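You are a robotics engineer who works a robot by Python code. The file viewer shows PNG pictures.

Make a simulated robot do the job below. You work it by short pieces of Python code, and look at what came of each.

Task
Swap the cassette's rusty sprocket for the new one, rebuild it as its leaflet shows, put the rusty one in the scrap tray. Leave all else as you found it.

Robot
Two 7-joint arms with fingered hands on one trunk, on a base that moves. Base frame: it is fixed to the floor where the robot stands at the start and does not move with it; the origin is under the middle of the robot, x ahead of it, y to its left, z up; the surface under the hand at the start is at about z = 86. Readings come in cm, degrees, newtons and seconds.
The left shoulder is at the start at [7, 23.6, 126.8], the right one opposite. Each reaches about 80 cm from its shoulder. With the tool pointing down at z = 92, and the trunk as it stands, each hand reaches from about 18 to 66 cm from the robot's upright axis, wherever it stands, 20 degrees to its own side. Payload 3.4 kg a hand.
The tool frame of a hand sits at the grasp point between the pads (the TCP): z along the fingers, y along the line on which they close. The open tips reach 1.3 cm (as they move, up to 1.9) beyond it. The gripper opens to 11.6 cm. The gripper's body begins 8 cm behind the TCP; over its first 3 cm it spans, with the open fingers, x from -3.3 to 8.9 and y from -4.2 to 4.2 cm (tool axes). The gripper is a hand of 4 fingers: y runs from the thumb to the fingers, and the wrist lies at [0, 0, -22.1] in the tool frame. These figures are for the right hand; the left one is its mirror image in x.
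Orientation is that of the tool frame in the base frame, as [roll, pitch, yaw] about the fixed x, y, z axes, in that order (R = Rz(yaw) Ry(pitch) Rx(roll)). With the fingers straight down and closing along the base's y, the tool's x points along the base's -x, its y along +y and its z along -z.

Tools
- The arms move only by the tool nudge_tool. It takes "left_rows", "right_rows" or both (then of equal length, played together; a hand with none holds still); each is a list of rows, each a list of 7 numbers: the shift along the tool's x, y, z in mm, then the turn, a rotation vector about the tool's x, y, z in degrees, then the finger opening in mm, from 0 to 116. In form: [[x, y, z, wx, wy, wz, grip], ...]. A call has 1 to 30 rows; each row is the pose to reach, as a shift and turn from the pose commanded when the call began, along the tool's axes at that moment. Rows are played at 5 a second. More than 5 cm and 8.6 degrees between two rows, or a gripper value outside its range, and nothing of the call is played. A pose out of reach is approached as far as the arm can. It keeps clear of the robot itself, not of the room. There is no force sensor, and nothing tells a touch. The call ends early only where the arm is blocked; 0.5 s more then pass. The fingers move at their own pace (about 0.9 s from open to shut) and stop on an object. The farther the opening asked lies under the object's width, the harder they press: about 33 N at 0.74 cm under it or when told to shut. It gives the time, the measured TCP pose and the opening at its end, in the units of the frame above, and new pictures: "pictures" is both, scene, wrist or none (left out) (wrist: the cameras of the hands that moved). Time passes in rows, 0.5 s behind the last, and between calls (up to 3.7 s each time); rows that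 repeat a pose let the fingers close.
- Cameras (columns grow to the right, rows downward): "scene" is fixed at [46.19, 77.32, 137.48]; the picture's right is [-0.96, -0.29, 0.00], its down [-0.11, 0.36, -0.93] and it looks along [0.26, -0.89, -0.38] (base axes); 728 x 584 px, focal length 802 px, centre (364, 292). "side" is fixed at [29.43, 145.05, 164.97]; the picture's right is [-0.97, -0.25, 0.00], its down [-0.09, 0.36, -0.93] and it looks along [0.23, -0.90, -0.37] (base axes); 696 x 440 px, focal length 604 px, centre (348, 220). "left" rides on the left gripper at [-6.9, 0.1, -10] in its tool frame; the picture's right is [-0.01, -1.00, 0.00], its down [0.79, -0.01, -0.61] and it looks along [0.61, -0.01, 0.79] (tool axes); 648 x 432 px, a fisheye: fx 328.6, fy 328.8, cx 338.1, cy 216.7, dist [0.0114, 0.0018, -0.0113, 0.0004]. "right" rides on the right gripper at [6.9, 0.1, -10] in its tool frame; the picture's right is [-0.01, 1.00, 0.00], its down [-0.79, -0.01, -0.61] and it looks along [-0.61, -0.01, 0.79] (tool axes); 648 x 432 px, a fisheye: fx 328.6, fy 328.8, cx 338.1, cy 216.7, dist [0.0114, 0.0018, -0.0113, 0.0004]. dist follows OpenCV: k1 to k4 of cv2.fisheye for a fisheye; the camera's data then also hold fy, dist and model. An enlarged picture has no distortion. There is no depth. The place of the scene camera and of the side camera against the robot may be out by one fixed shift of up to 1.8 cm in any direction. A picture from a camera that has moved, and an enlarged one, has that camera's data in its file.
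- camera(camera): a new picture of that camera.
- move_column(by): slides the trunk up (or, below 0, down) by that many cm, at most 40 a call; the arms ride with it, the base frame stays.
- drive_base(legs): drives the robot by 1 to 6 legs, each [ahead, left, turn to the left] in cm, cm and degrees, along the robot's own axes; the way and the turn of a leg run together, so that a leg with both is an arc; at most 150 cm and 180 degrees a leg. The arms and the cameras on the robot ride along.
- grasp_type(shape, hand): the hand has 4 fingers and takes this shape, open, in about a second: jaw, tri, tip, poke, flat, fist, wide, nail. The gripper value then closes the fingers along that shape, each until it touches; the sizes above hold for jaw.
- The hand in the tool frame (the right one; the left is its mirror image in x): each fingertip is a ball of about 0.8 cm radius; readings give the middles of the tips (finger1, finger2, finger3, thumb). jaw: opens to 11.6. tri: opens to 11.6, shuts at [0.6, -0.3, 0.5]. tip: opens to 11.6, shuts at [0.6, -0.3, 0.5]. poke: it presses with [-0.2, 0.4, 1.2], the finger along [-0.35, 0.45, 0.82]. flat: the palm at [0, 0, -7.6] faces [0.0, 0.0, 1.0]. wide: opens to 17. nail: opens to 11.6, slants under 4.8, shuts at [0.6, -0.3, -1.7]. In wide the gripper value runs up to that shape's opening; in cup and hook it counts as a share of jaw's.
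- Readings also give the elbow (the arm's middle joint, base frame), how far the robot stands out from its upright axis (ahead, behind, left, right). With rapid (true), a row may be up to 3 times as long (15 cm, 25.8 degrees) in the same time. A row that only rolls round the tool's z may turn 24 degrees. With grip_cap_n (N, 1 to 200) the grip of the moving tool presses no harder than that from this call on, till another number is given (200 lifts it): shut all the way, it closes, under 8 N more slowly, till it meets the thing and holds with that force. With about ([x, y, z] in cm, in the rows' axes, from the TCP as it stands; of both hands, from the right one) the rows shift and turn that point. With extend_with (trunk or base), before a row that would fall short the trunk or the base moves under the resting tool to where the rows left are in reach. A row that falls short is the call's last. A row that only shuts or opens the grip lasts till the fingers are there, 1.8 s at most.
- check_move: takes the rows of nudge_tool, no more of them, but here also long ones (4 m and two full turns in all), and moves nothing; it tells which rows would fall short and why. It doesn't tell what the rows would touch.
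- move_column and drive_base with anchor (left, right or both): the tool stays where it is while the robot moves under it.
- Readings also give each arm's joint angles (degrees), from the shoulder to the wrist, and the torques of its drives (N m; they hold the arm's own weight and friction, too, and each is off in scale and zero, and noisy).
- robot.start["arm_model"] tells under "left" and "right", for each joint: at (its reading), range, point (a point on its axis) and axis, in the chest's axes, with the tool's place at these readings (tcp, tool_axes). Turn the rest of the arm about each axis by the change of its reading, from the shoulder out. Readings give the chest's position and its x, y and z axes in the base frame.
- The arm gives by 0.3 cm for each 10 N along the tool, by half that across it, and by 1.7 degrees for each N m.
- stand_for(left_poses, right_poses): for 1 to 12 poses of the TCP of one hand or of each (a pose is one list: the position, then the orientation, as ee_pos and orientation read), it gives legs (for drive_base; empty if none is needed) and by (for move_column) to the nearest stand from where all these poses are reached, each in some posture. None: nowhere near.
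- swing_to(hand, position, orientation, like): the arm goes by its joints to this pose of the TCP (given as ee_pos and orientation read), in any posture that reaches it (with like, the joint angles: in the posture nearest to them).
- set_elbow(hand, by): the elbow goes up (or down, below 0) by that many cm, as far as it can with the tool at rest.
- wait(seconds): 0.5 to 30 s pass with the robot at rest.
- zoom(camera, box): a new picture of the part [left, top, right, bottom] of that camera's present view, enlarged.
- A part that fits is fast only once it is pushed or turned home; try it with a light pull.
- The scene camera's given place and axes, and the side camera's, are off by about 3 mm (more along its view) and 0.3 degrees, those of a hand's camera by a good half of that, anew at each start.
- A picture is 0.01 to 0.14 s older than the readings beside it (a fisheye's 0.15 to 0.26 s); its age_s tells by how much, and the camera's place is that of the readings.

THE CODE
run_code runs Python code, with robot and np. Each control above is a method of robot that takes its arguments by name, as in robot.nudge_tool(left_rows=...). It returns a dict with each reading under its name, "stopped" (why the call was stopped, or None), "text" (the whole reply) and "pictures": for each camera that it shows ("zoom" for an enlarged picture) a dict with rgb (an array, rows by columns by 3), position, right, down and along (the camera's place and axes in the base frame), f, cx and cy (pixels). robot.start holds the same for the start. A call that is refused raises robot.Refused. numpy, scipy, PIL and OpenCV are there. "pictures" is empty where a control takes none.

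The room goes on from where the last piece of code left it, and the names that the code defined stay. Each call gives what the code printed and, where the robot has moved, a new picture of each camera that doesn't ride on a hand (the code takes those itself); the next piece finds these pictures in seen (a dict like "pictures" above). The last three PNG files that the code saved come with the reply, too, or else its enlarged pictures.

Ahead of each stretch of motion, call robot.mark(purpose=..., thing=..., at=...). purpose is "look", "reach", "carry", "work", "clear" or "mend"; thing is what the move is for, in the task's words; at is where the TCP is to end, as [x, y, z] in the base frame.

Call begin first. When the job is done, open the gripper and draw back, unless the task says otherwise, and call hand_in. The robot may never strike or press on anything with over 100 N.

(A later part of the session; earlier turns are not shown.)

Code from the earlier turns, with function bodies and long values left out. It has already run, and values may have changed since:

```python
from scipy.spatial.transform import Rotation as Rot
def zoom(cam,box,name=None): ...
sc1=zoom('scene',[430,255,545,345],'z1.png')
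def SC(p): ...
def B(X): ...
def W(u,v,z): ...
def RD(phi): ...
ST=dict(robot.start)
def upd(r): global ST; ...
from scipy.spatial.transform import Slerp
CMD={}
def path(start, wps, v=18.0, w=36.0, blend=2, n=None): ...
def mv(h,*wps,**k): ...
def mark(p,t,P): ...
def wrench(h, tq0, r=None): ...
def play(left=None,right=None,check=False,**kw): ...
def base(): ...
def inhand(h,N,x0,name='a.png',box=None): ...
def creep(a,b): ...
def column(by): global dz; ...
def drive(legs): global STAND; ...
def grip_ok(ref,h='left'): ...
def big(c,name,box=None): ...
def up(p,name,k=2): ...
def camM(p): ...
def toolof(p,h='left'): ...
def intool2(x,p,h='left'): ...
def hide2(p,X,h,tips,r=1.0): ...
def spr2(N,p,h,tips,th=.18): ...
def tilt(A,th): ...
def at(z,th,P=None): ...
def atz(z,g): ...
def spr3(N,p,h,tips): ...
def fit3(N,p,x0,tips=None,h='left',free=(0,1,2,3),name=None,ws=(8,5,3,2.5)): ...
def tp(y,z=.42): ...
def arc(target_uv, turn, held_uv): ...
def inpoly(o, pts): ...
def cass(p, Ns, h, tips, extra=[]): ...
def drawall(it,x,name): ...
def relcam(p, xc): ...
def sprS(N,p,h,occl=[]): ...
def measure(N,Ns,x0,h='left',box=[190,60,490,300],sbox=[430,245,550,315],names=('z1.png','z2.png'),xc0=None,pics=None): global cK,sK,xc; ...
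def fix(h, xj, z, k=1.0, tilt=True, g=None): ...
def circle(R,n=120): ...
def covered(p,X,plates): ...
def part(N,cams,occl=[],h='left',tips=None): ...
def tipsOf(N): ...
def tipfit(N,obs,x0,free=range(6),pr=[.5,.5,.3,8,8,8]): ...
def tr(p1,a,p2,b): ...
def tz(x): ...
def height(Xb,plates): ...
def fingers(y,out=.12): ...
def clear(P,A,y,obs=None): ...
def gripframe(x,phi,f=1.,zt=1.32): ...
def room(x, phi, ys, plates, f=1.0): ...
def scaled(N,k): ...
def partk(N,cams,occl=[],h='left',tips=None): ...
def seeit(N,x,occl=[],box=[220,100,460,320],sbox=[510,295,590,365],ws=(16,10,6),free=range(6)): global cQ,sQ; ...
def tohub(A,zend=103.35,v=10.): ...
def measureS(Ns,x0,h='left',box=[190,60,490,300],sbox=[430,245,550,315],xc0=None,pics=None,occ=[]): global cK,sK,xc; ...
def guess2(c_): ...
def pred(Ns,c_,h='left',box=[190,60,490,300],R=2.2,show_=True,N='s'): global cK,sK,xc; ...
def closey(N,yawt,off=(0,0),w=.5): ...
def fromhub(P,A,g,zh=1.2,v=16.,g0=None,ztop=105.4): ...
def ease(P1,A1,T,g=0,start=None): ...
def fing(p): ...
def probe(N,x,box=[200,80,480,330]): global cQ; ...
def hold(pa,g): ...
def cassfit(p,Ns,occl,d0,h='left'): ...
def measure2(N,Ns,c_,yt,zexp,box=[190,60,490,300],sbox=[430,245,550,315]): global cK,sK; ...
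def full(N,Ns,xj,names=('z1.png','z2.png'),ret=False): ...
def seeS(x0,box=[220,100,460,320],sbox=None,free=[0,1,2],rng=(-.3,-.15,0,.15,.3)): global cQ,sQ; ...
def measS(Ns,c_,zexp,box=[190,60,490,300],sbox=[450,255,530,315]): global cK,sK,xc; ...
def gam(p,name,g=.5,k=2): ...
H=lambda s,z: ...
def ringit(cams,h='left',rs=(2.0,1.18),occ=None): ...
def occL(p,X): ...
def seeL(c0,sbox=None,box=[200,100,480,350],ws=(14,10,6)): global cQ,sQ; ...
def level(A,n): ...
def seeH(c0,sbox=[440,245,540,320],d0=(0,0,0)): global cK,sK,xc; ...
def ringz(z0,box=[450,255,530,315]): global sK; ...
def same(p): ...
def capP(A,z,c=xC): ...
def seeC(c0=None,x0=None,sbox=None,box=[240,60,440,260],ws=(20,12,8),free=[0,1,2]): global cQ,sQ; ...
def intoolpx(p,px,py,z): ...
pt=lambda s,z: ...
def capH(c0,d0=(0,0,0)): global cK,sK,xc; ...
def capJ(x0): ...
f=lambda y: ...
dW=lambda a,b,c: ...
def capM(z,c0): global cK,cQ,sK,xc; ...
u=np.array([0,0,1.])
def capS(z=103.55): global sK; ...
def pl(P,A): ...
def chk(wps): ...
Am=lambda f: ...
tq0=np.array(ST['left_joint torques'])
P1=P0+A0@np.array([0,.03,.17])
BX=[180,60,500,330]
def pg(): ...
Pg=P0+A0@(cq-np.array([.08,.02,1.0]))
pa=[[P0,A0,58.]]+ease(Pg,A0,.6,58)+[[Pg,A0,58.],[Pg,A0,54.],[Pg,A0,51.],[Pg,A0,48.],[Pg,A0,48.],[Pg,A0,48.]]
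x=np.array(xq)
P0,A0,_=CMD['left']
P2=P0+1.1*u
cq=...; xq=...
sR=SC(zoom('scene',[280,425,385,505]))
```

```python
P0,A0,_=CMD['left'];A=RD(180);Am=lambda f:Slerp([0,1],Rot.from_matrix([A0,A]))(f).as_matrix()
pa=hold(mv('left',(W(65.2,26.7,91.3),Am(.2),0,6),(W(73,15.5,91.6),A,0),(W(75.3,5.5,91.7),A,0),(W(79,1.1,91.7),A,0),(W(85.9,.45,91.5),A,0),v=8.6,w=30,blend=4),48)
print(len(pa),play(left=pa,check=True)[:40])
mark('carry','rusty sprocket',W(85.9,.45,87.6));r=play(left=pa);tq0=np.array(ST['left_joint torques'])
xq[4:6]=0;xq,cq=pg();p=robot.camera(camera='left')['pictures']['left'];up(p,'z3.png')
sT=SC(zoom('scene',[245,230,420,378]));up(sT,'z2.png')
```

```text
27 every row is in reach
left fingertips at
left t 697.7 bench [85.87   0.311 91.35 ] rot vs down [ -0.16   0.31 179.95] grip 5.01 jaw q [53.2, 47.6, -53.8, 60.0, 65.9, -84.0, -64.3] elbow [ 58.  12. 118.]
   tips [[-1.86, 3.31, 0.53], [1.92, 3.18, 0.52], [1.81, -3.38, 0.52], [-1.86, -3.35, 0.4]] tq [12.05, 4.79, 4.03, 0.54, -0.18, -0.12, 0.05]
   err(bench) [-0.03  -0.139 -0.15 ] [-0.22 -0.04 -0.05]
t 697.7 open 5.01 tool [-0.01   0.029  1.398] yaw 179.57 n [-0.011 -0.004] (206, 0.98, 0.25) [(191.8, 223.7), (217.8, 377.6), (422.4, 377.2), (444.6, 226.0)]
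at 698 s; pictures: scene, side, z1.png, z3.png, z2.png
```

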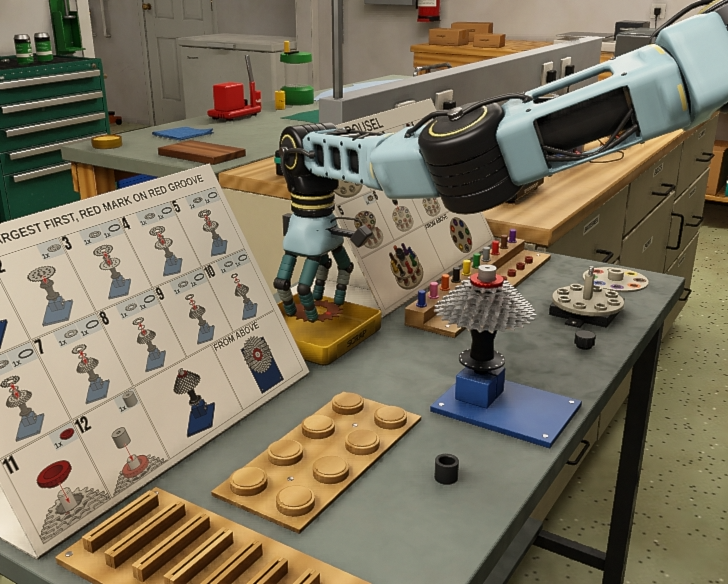

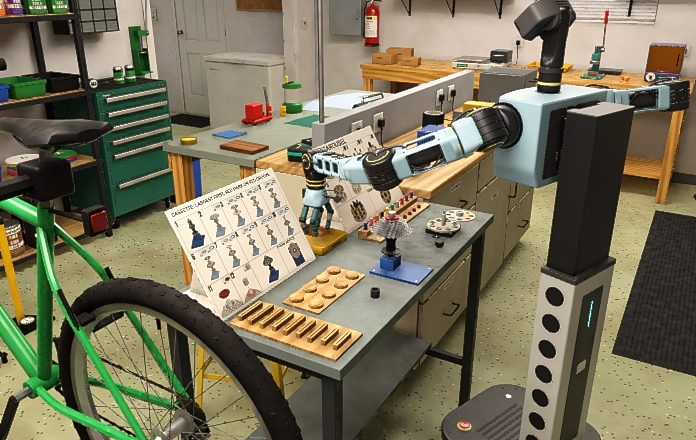

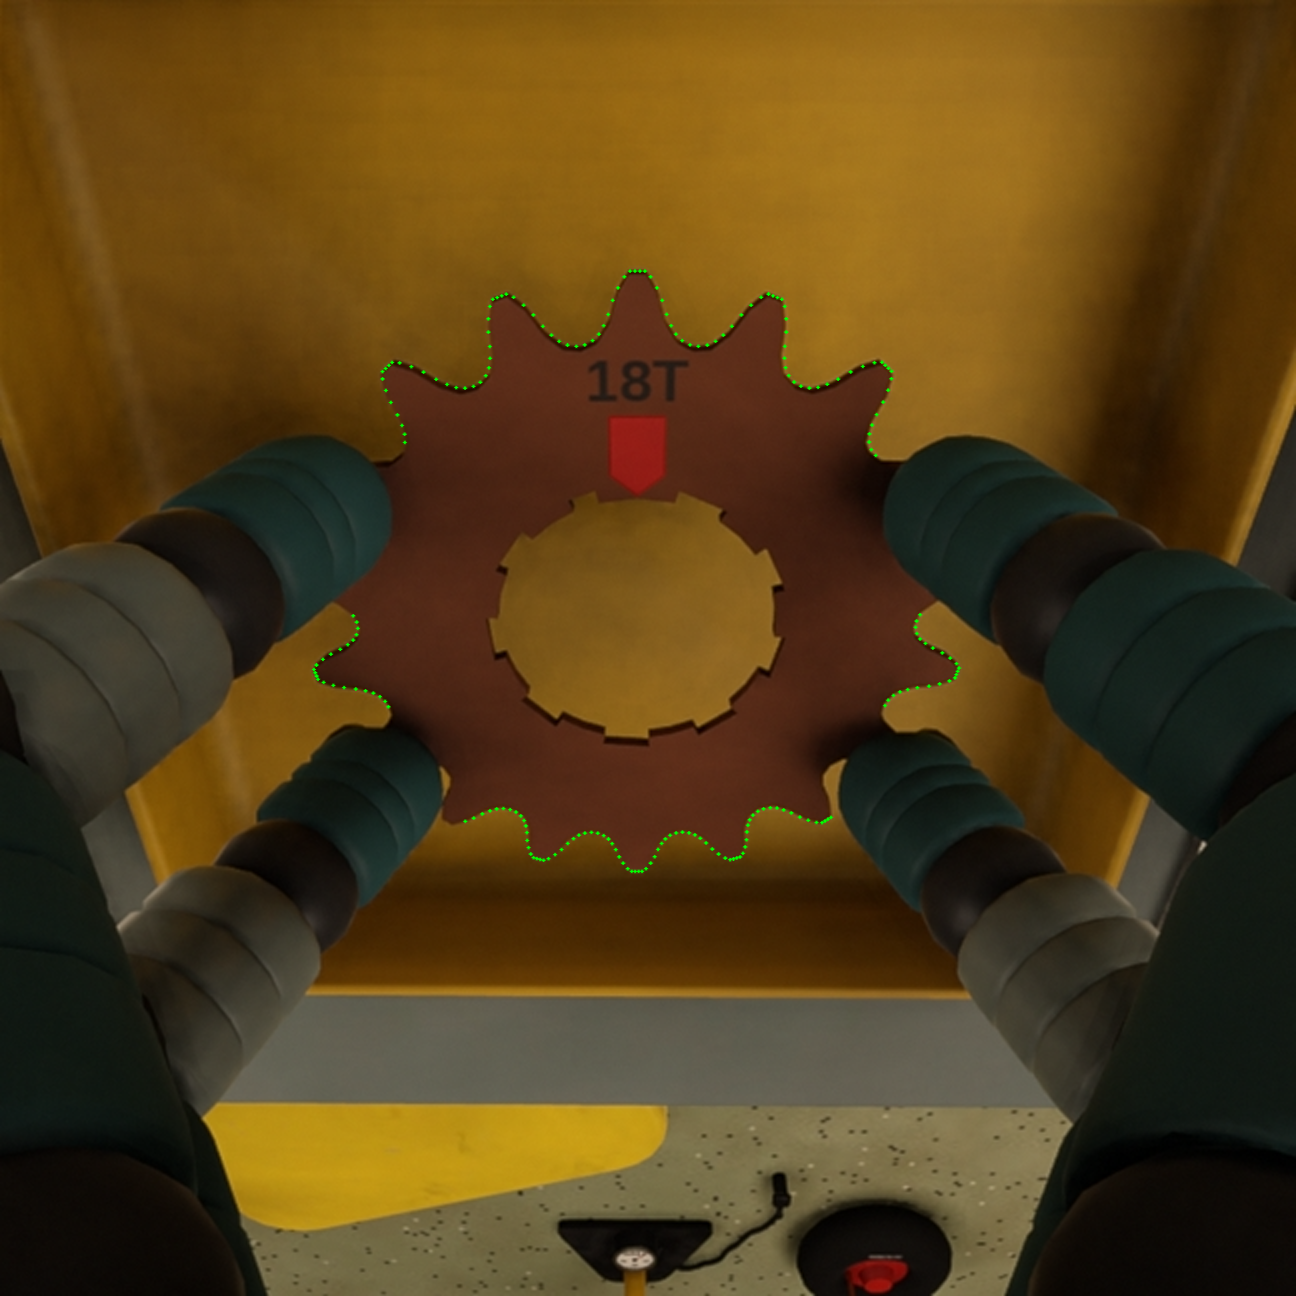

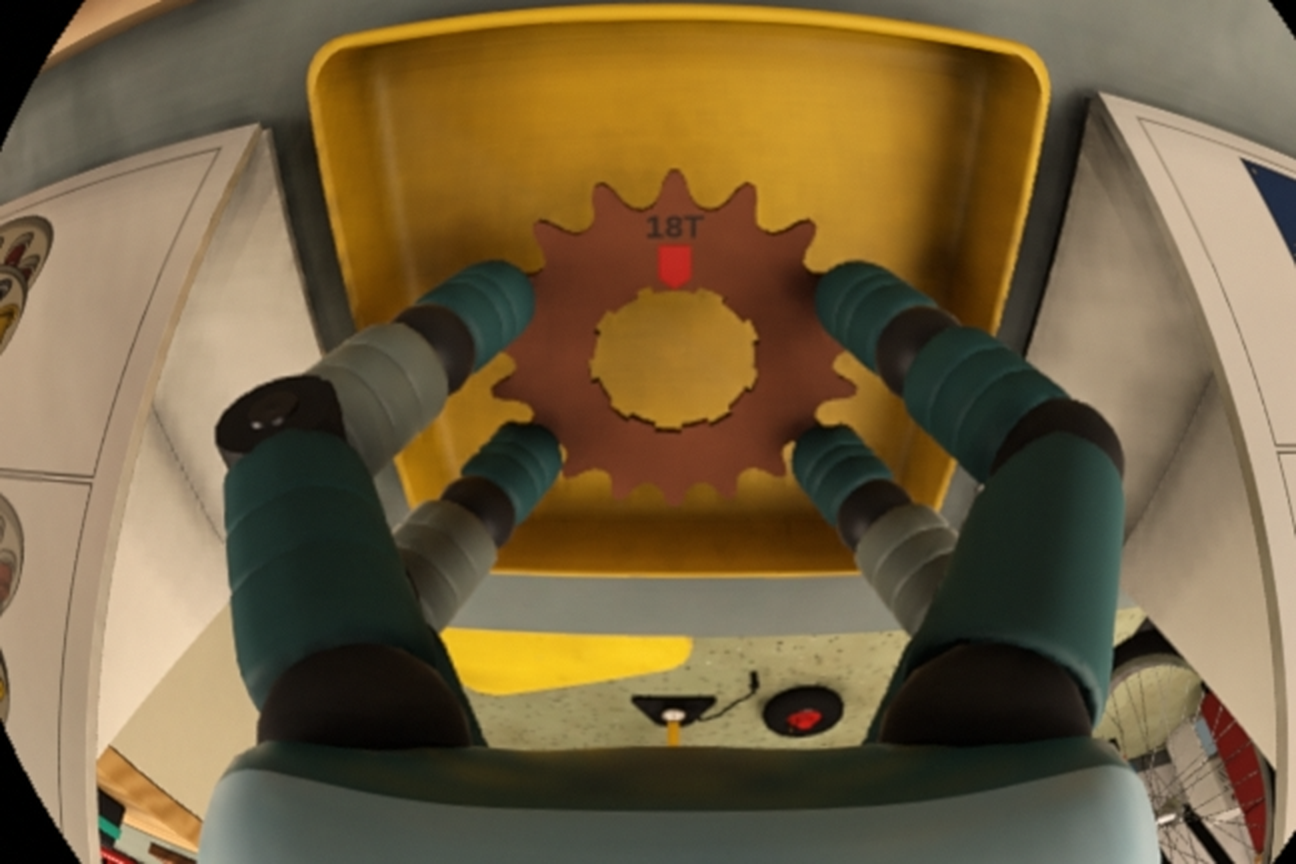

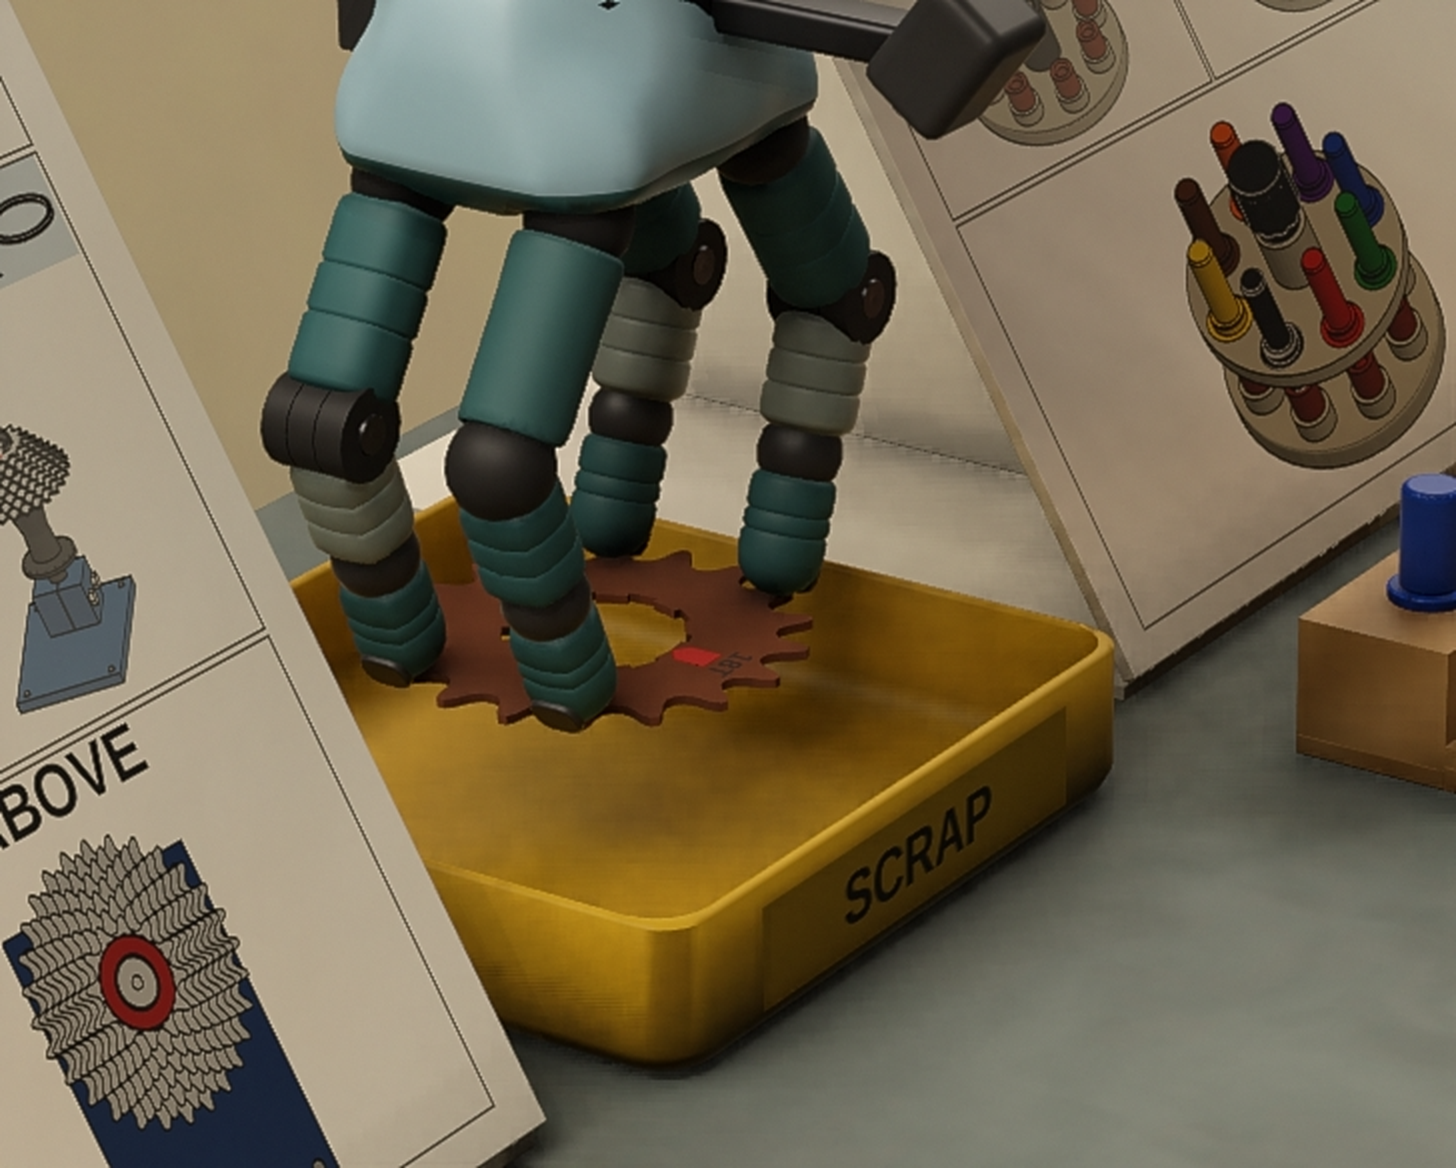

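```python
P0,A0,_=CMD['left'];P1=W(85.9,.5,87.68)
pa=ease(P1,A0,1.4,48);print(play(left=pa,check=True)[:30]);r=play(left=pa);print(wrench('left',tq0))
xq,cq=pg();sT=SC(zoom('scene',[265,270,400,378]));up(sT,'z2.png')
```

```text
every row is in reach
left fin
left t 699.4 bench [85.925  0.337 87.91 ] rot vs down [ -0.    -0.   179.85] grip 5.01 jaw q [51.6, 44.0, -54.5, 53.4, 64.6, -79.5, -66.9] elbow [ 58.  10. 117.]
   tips [[-1.86, 3.31, 0.53], [1.92, 3.18, 0.52], [1.81, -3.38, 0.52], [-1.86, -3.35, 0.4]] tq [9.8, 3.82, 3.08, 0.28, 0.03, -0.1, -0.08]
   err(bench) [ 0.025 -0.163  0.23 ] [ 0.   -0.   -0.15]
[-0.1  -0.63 -4.56 -0.08 -0.02 -0.12]
t 699.4 open 5.01 tool [-0.019  0.032  1.384] yaw 179.56 n [-0.01  -0.001] (194, 0.95, 0.24) [(191.6, 226.5), (218.0, 381.9), (423.2, 384.0), (448.2, 229.6)]
at 699 s; pictures: scene, side, z1.png, z2.png
```

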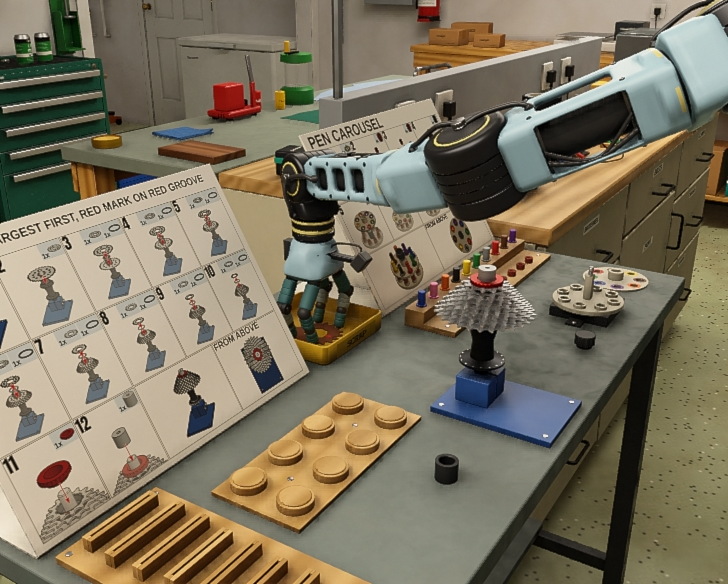

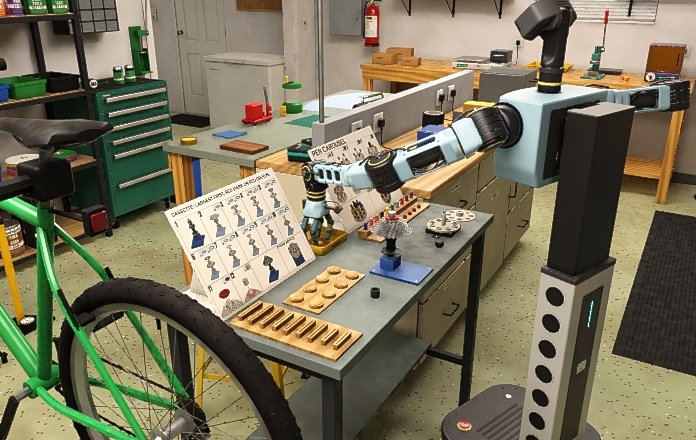

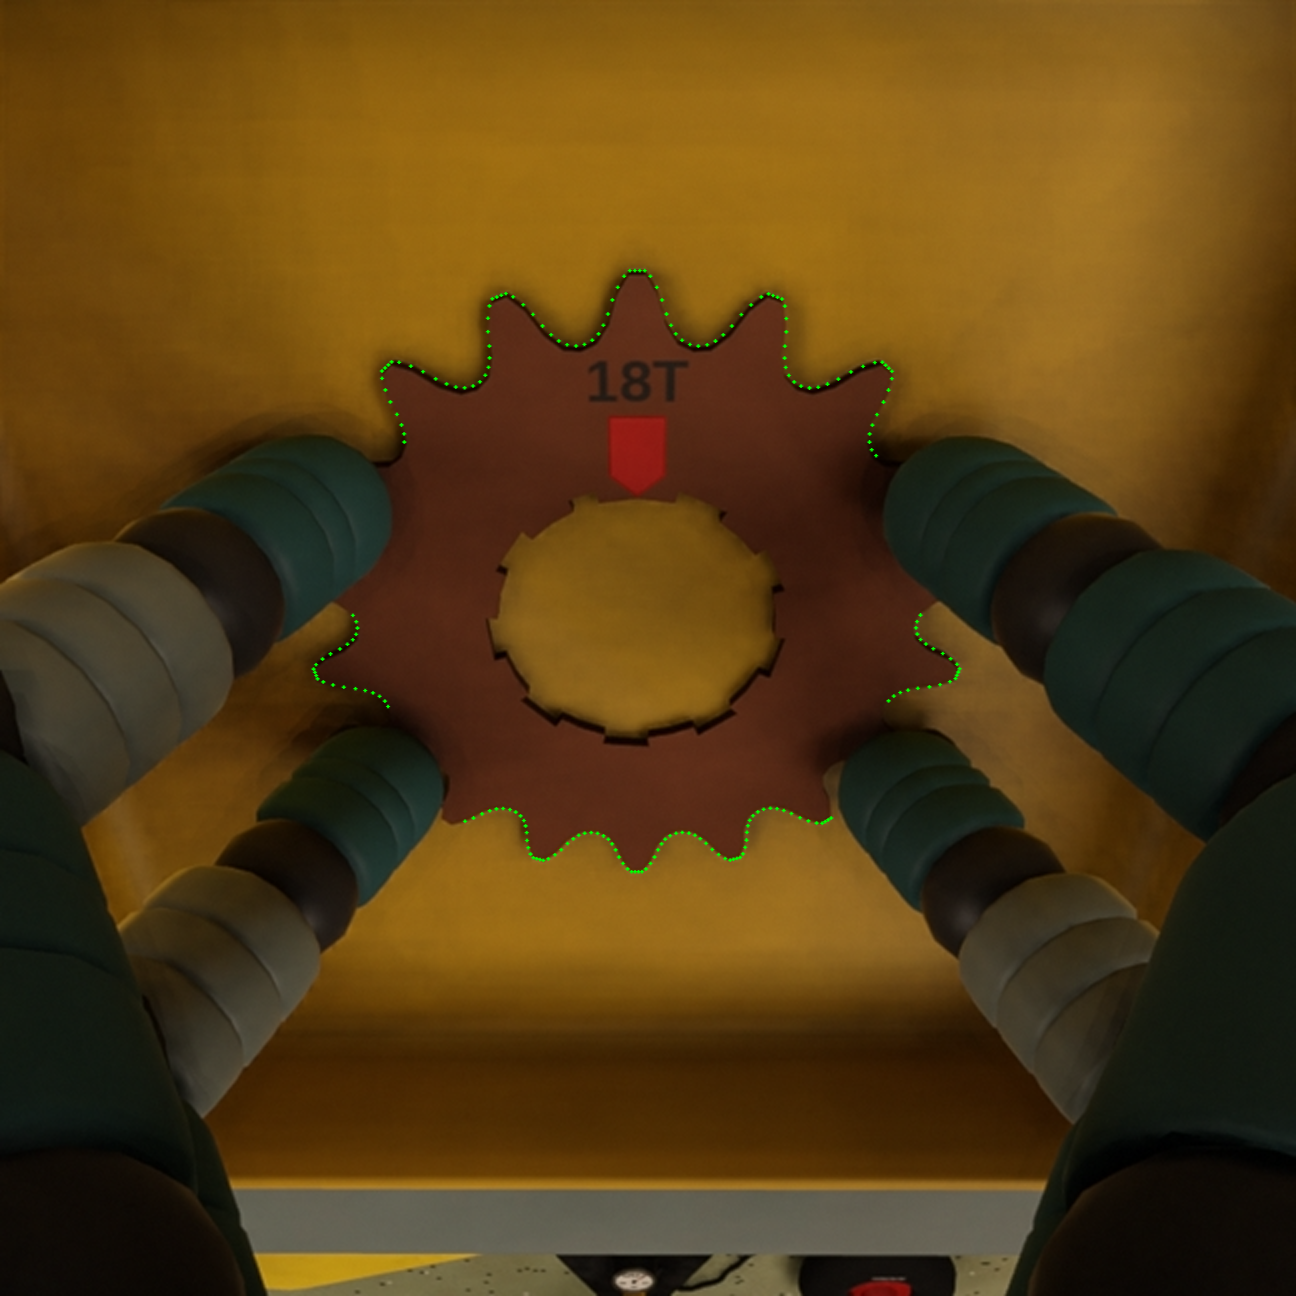

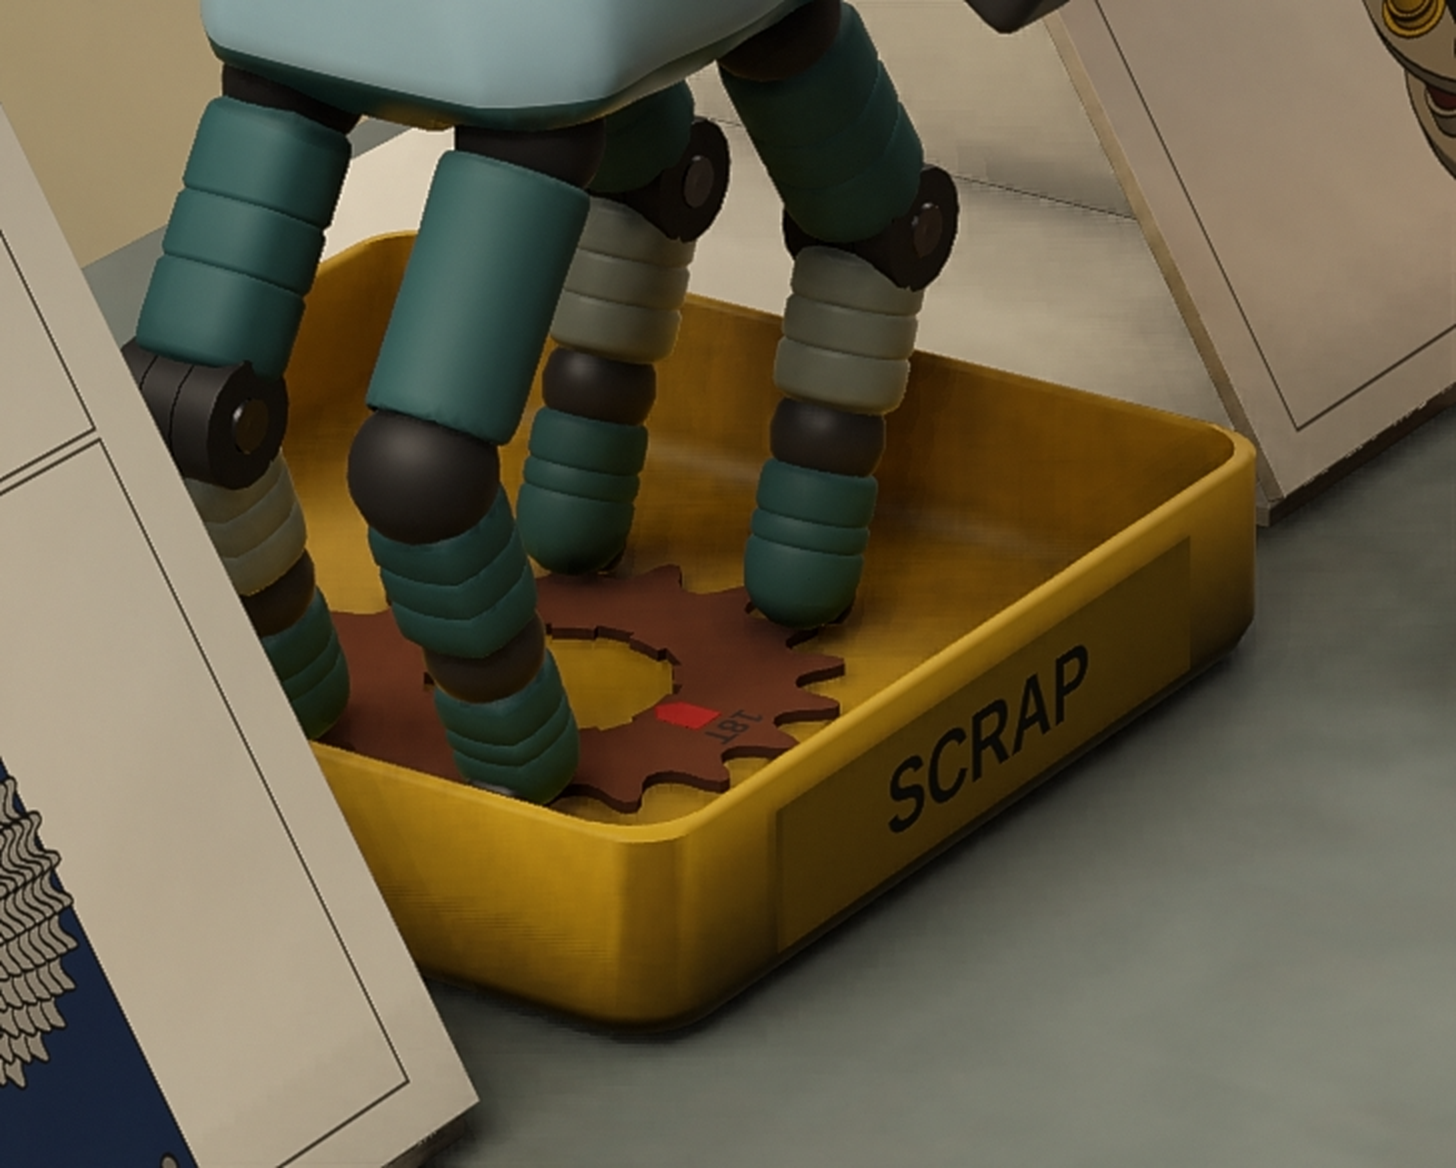

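```python
P0,A0,_=CMD['left'];A=RD(180)
pa=[[P0+.15*u,A0,54.],[P0+.35*u,A0,58.]]
pa+=path(pa[-1],[(W(85.7,.5,92.3),A,58,8),(W(77,2,94),A,58),(W(72,15,99),A,62),(W(58,28,108),A,70)],v=15,w=30,blend=3)
s=play(left=pa,check=True);print(len(pa),s[:200])
if s.startswith('every'):
    mark('clear','rusty sprocket',pa[-1][0]);r=play(left=pa)
sT=SC(zoom('scene',[265,270,400,378]));up(sT,'z1.png')
```

```text
22 every row is in reach
left fingertips at the last pose, as now bent (base frame): [[60.7, 8.7, 107.4], [64.4, 7.8, 107.4], [66.1, 14.1, 107.4], [62.5, 15.1, 107.5]]
left t 704.2 bench [ 57.823  28.027 107.93 ] rot vs down [ -0.16   0.31 179.95] grip 6.88 jaw q [45.4, 137.6, -72.7, 113.2, 115.2, -64.7, -95.3] elbow [ 30.  23. 142.]
   tips [[-1.84, 4.19, 0.39], [1.93, 4.3, 0.55], [1.97, -4.15, 0.42], [-1.8, -4.3, 0.5]] tq [-1.57, 8.28, 4.94, -3.36, -0.16, -0.22, -0.03]
   err(bench) [-0.177  0.027 -0.07 ] [-0.22 -0.04 -0.05]
at 704 s; pictures: scene, side, z1.png
```

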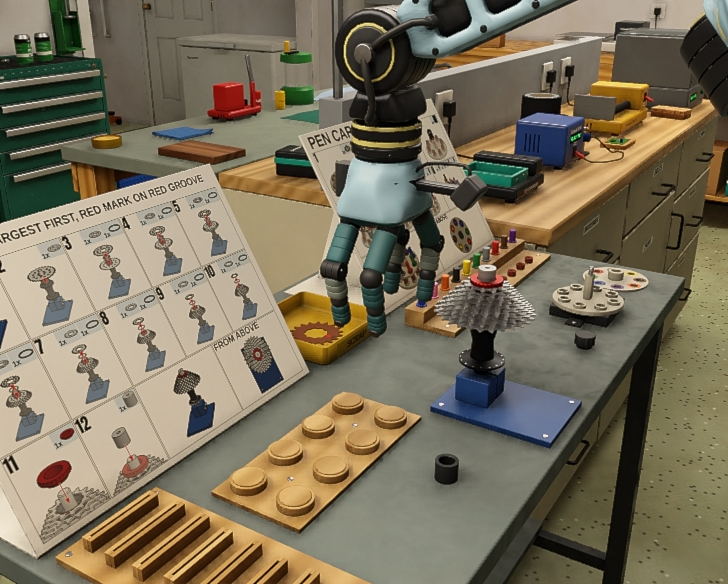

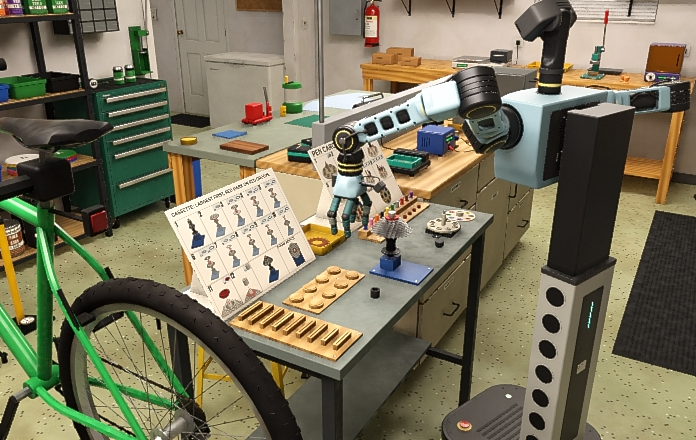

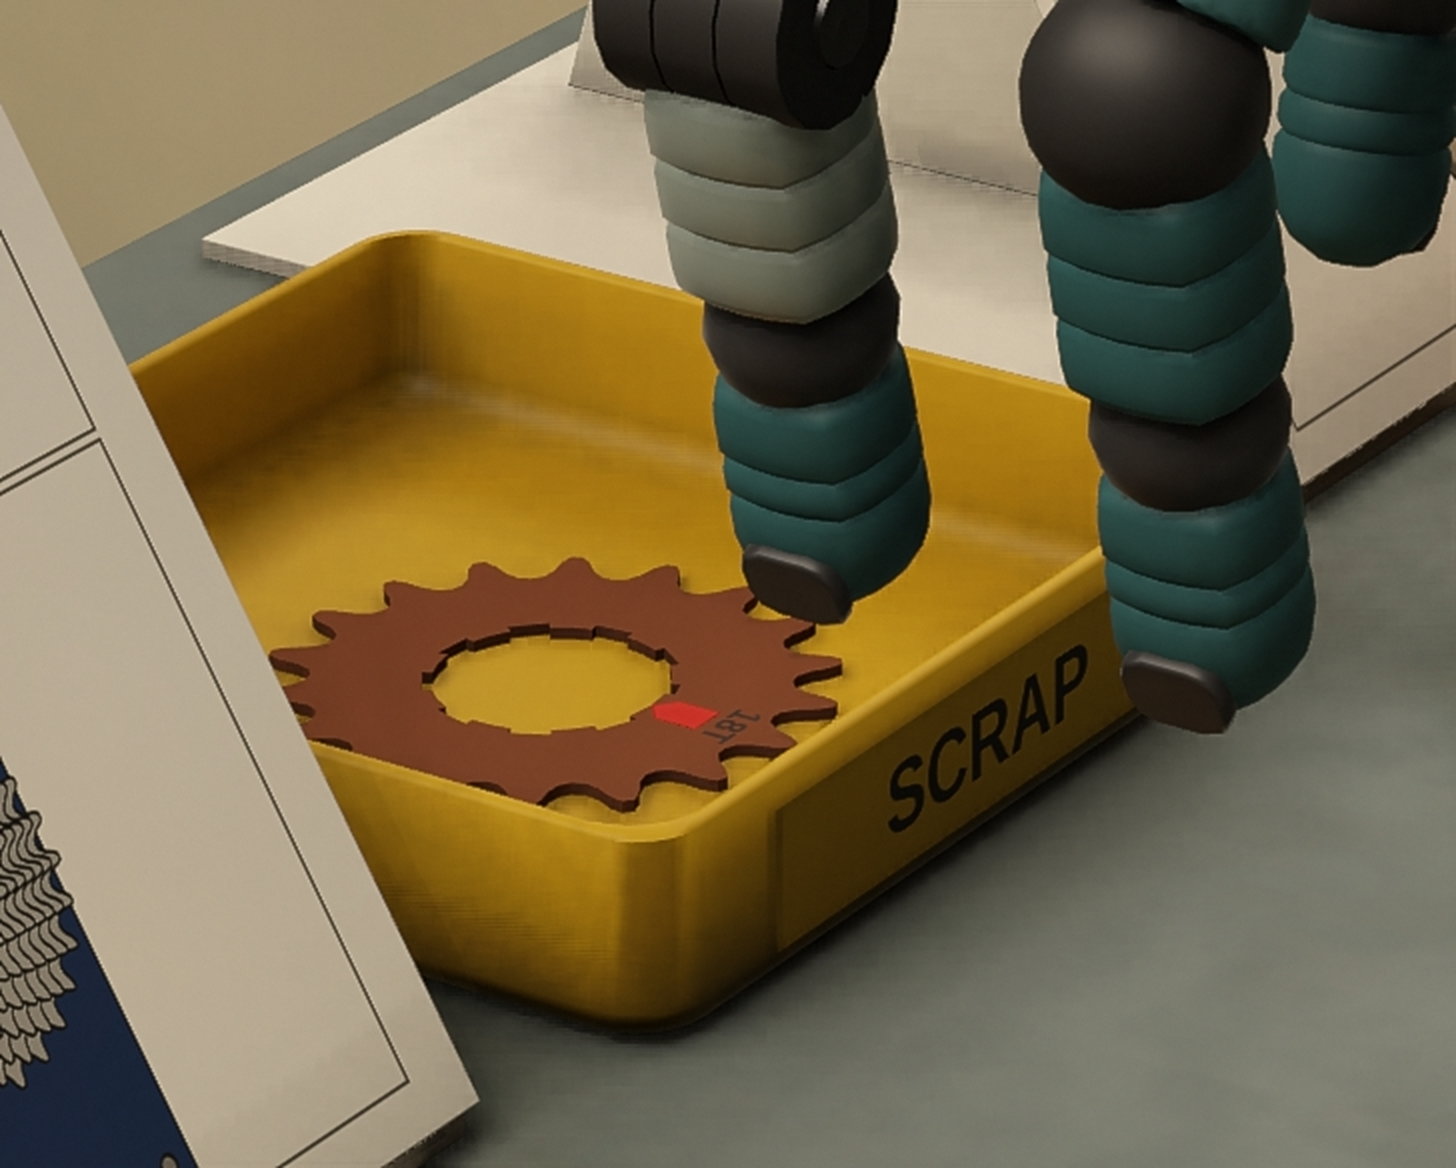

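```python
from PIL import Image
zr=ringz(102.2);xs=capS()
k=sc1['f']/802.;l=364-sc1['cx']/k;t=292-sc1['cy']/k;box=[round(l),round(t),round(l+728/k),round(t+584/k)];print(box)
n=zoom('scene',box)
Image.fromarray(np.hstack([sc1['rgb'],n['rgb']]).astype('uint8')).save('z1.png')
a=robot.start['pictures'];b={c:robot.camera(camera=c)['pictures'][c] for c in ('scene','side')}
Image.fromarray(np.hstack([a['scene']['rgb'],b['scene']['rgb']]).astype('uint8')).save('z2.png')
Image.fromarray(np.hstack([a['side']['rgb'],b['side']['rgb']]).astype('uint8')).save('z3.png')
```

```text
ring top by scene 102.192 (137, 0.92, 0.28)
scene [  0.001   0.    103.506] (180, 0.9, 0.21)
[430, 254, 545, 346]
at 704 s; pictures: z1.png, z2.png, z3.png
```

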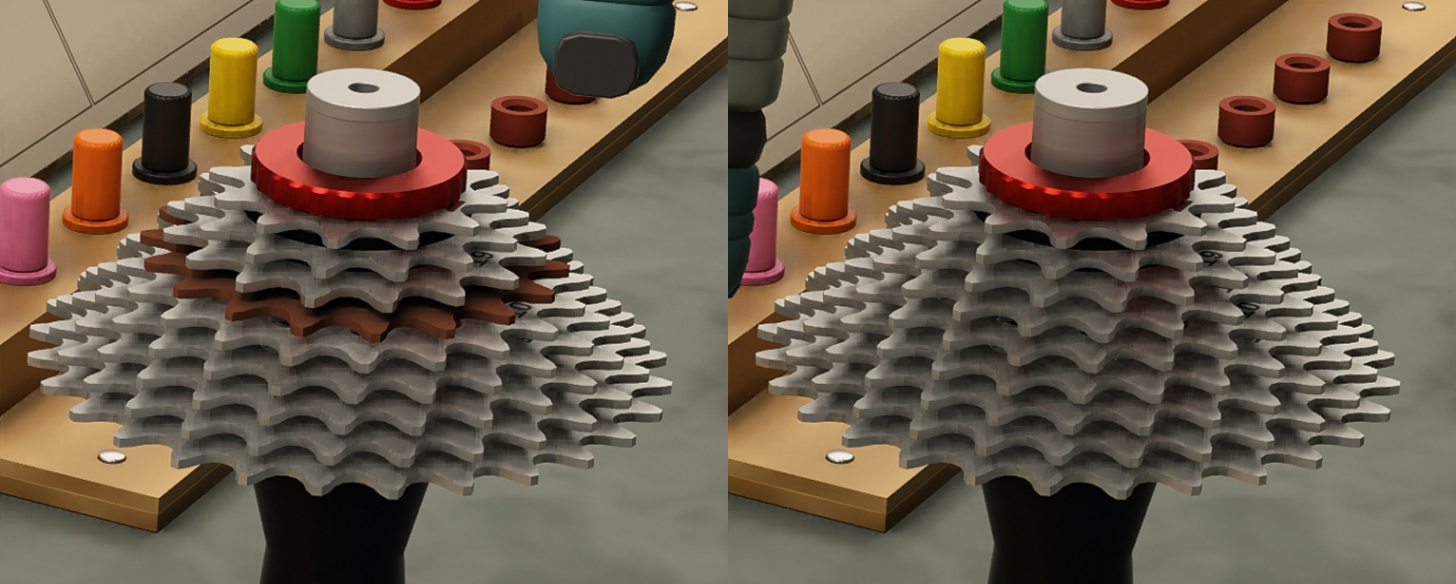

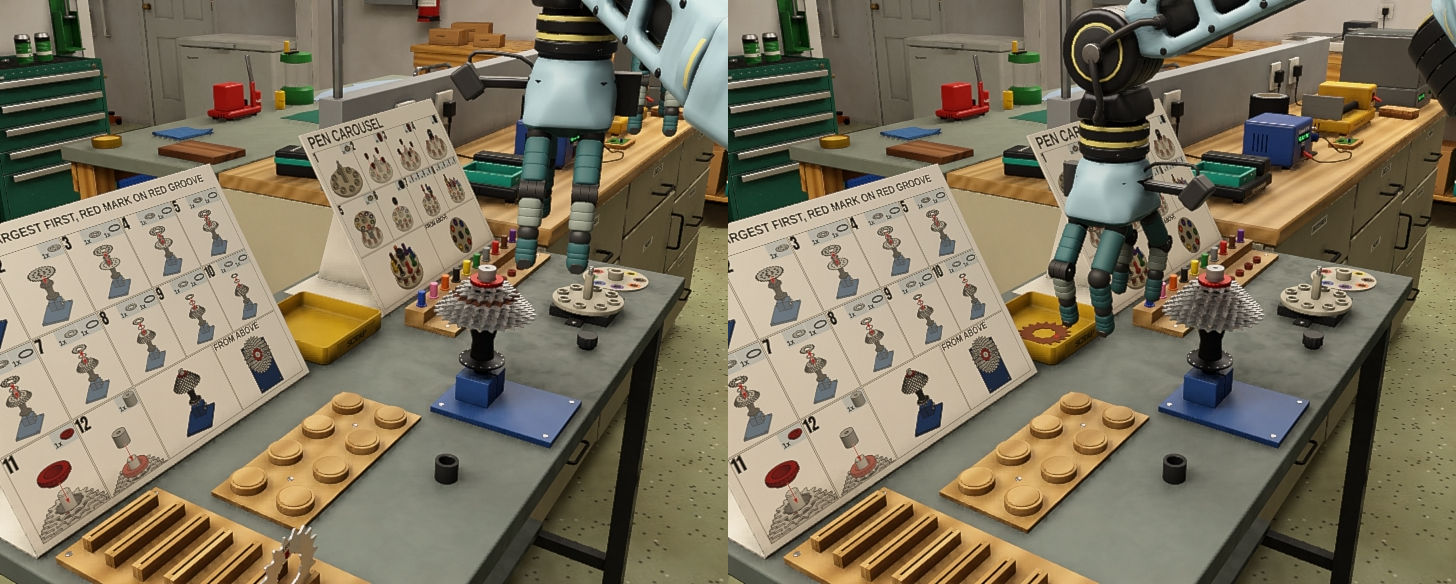

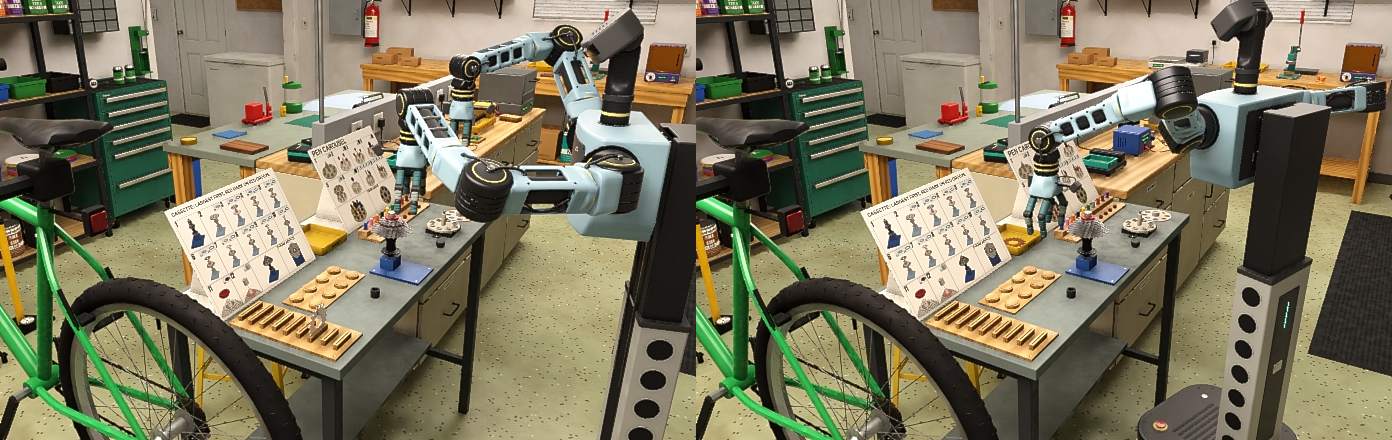

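Request:
hand_in()

```text
Handed in.
```

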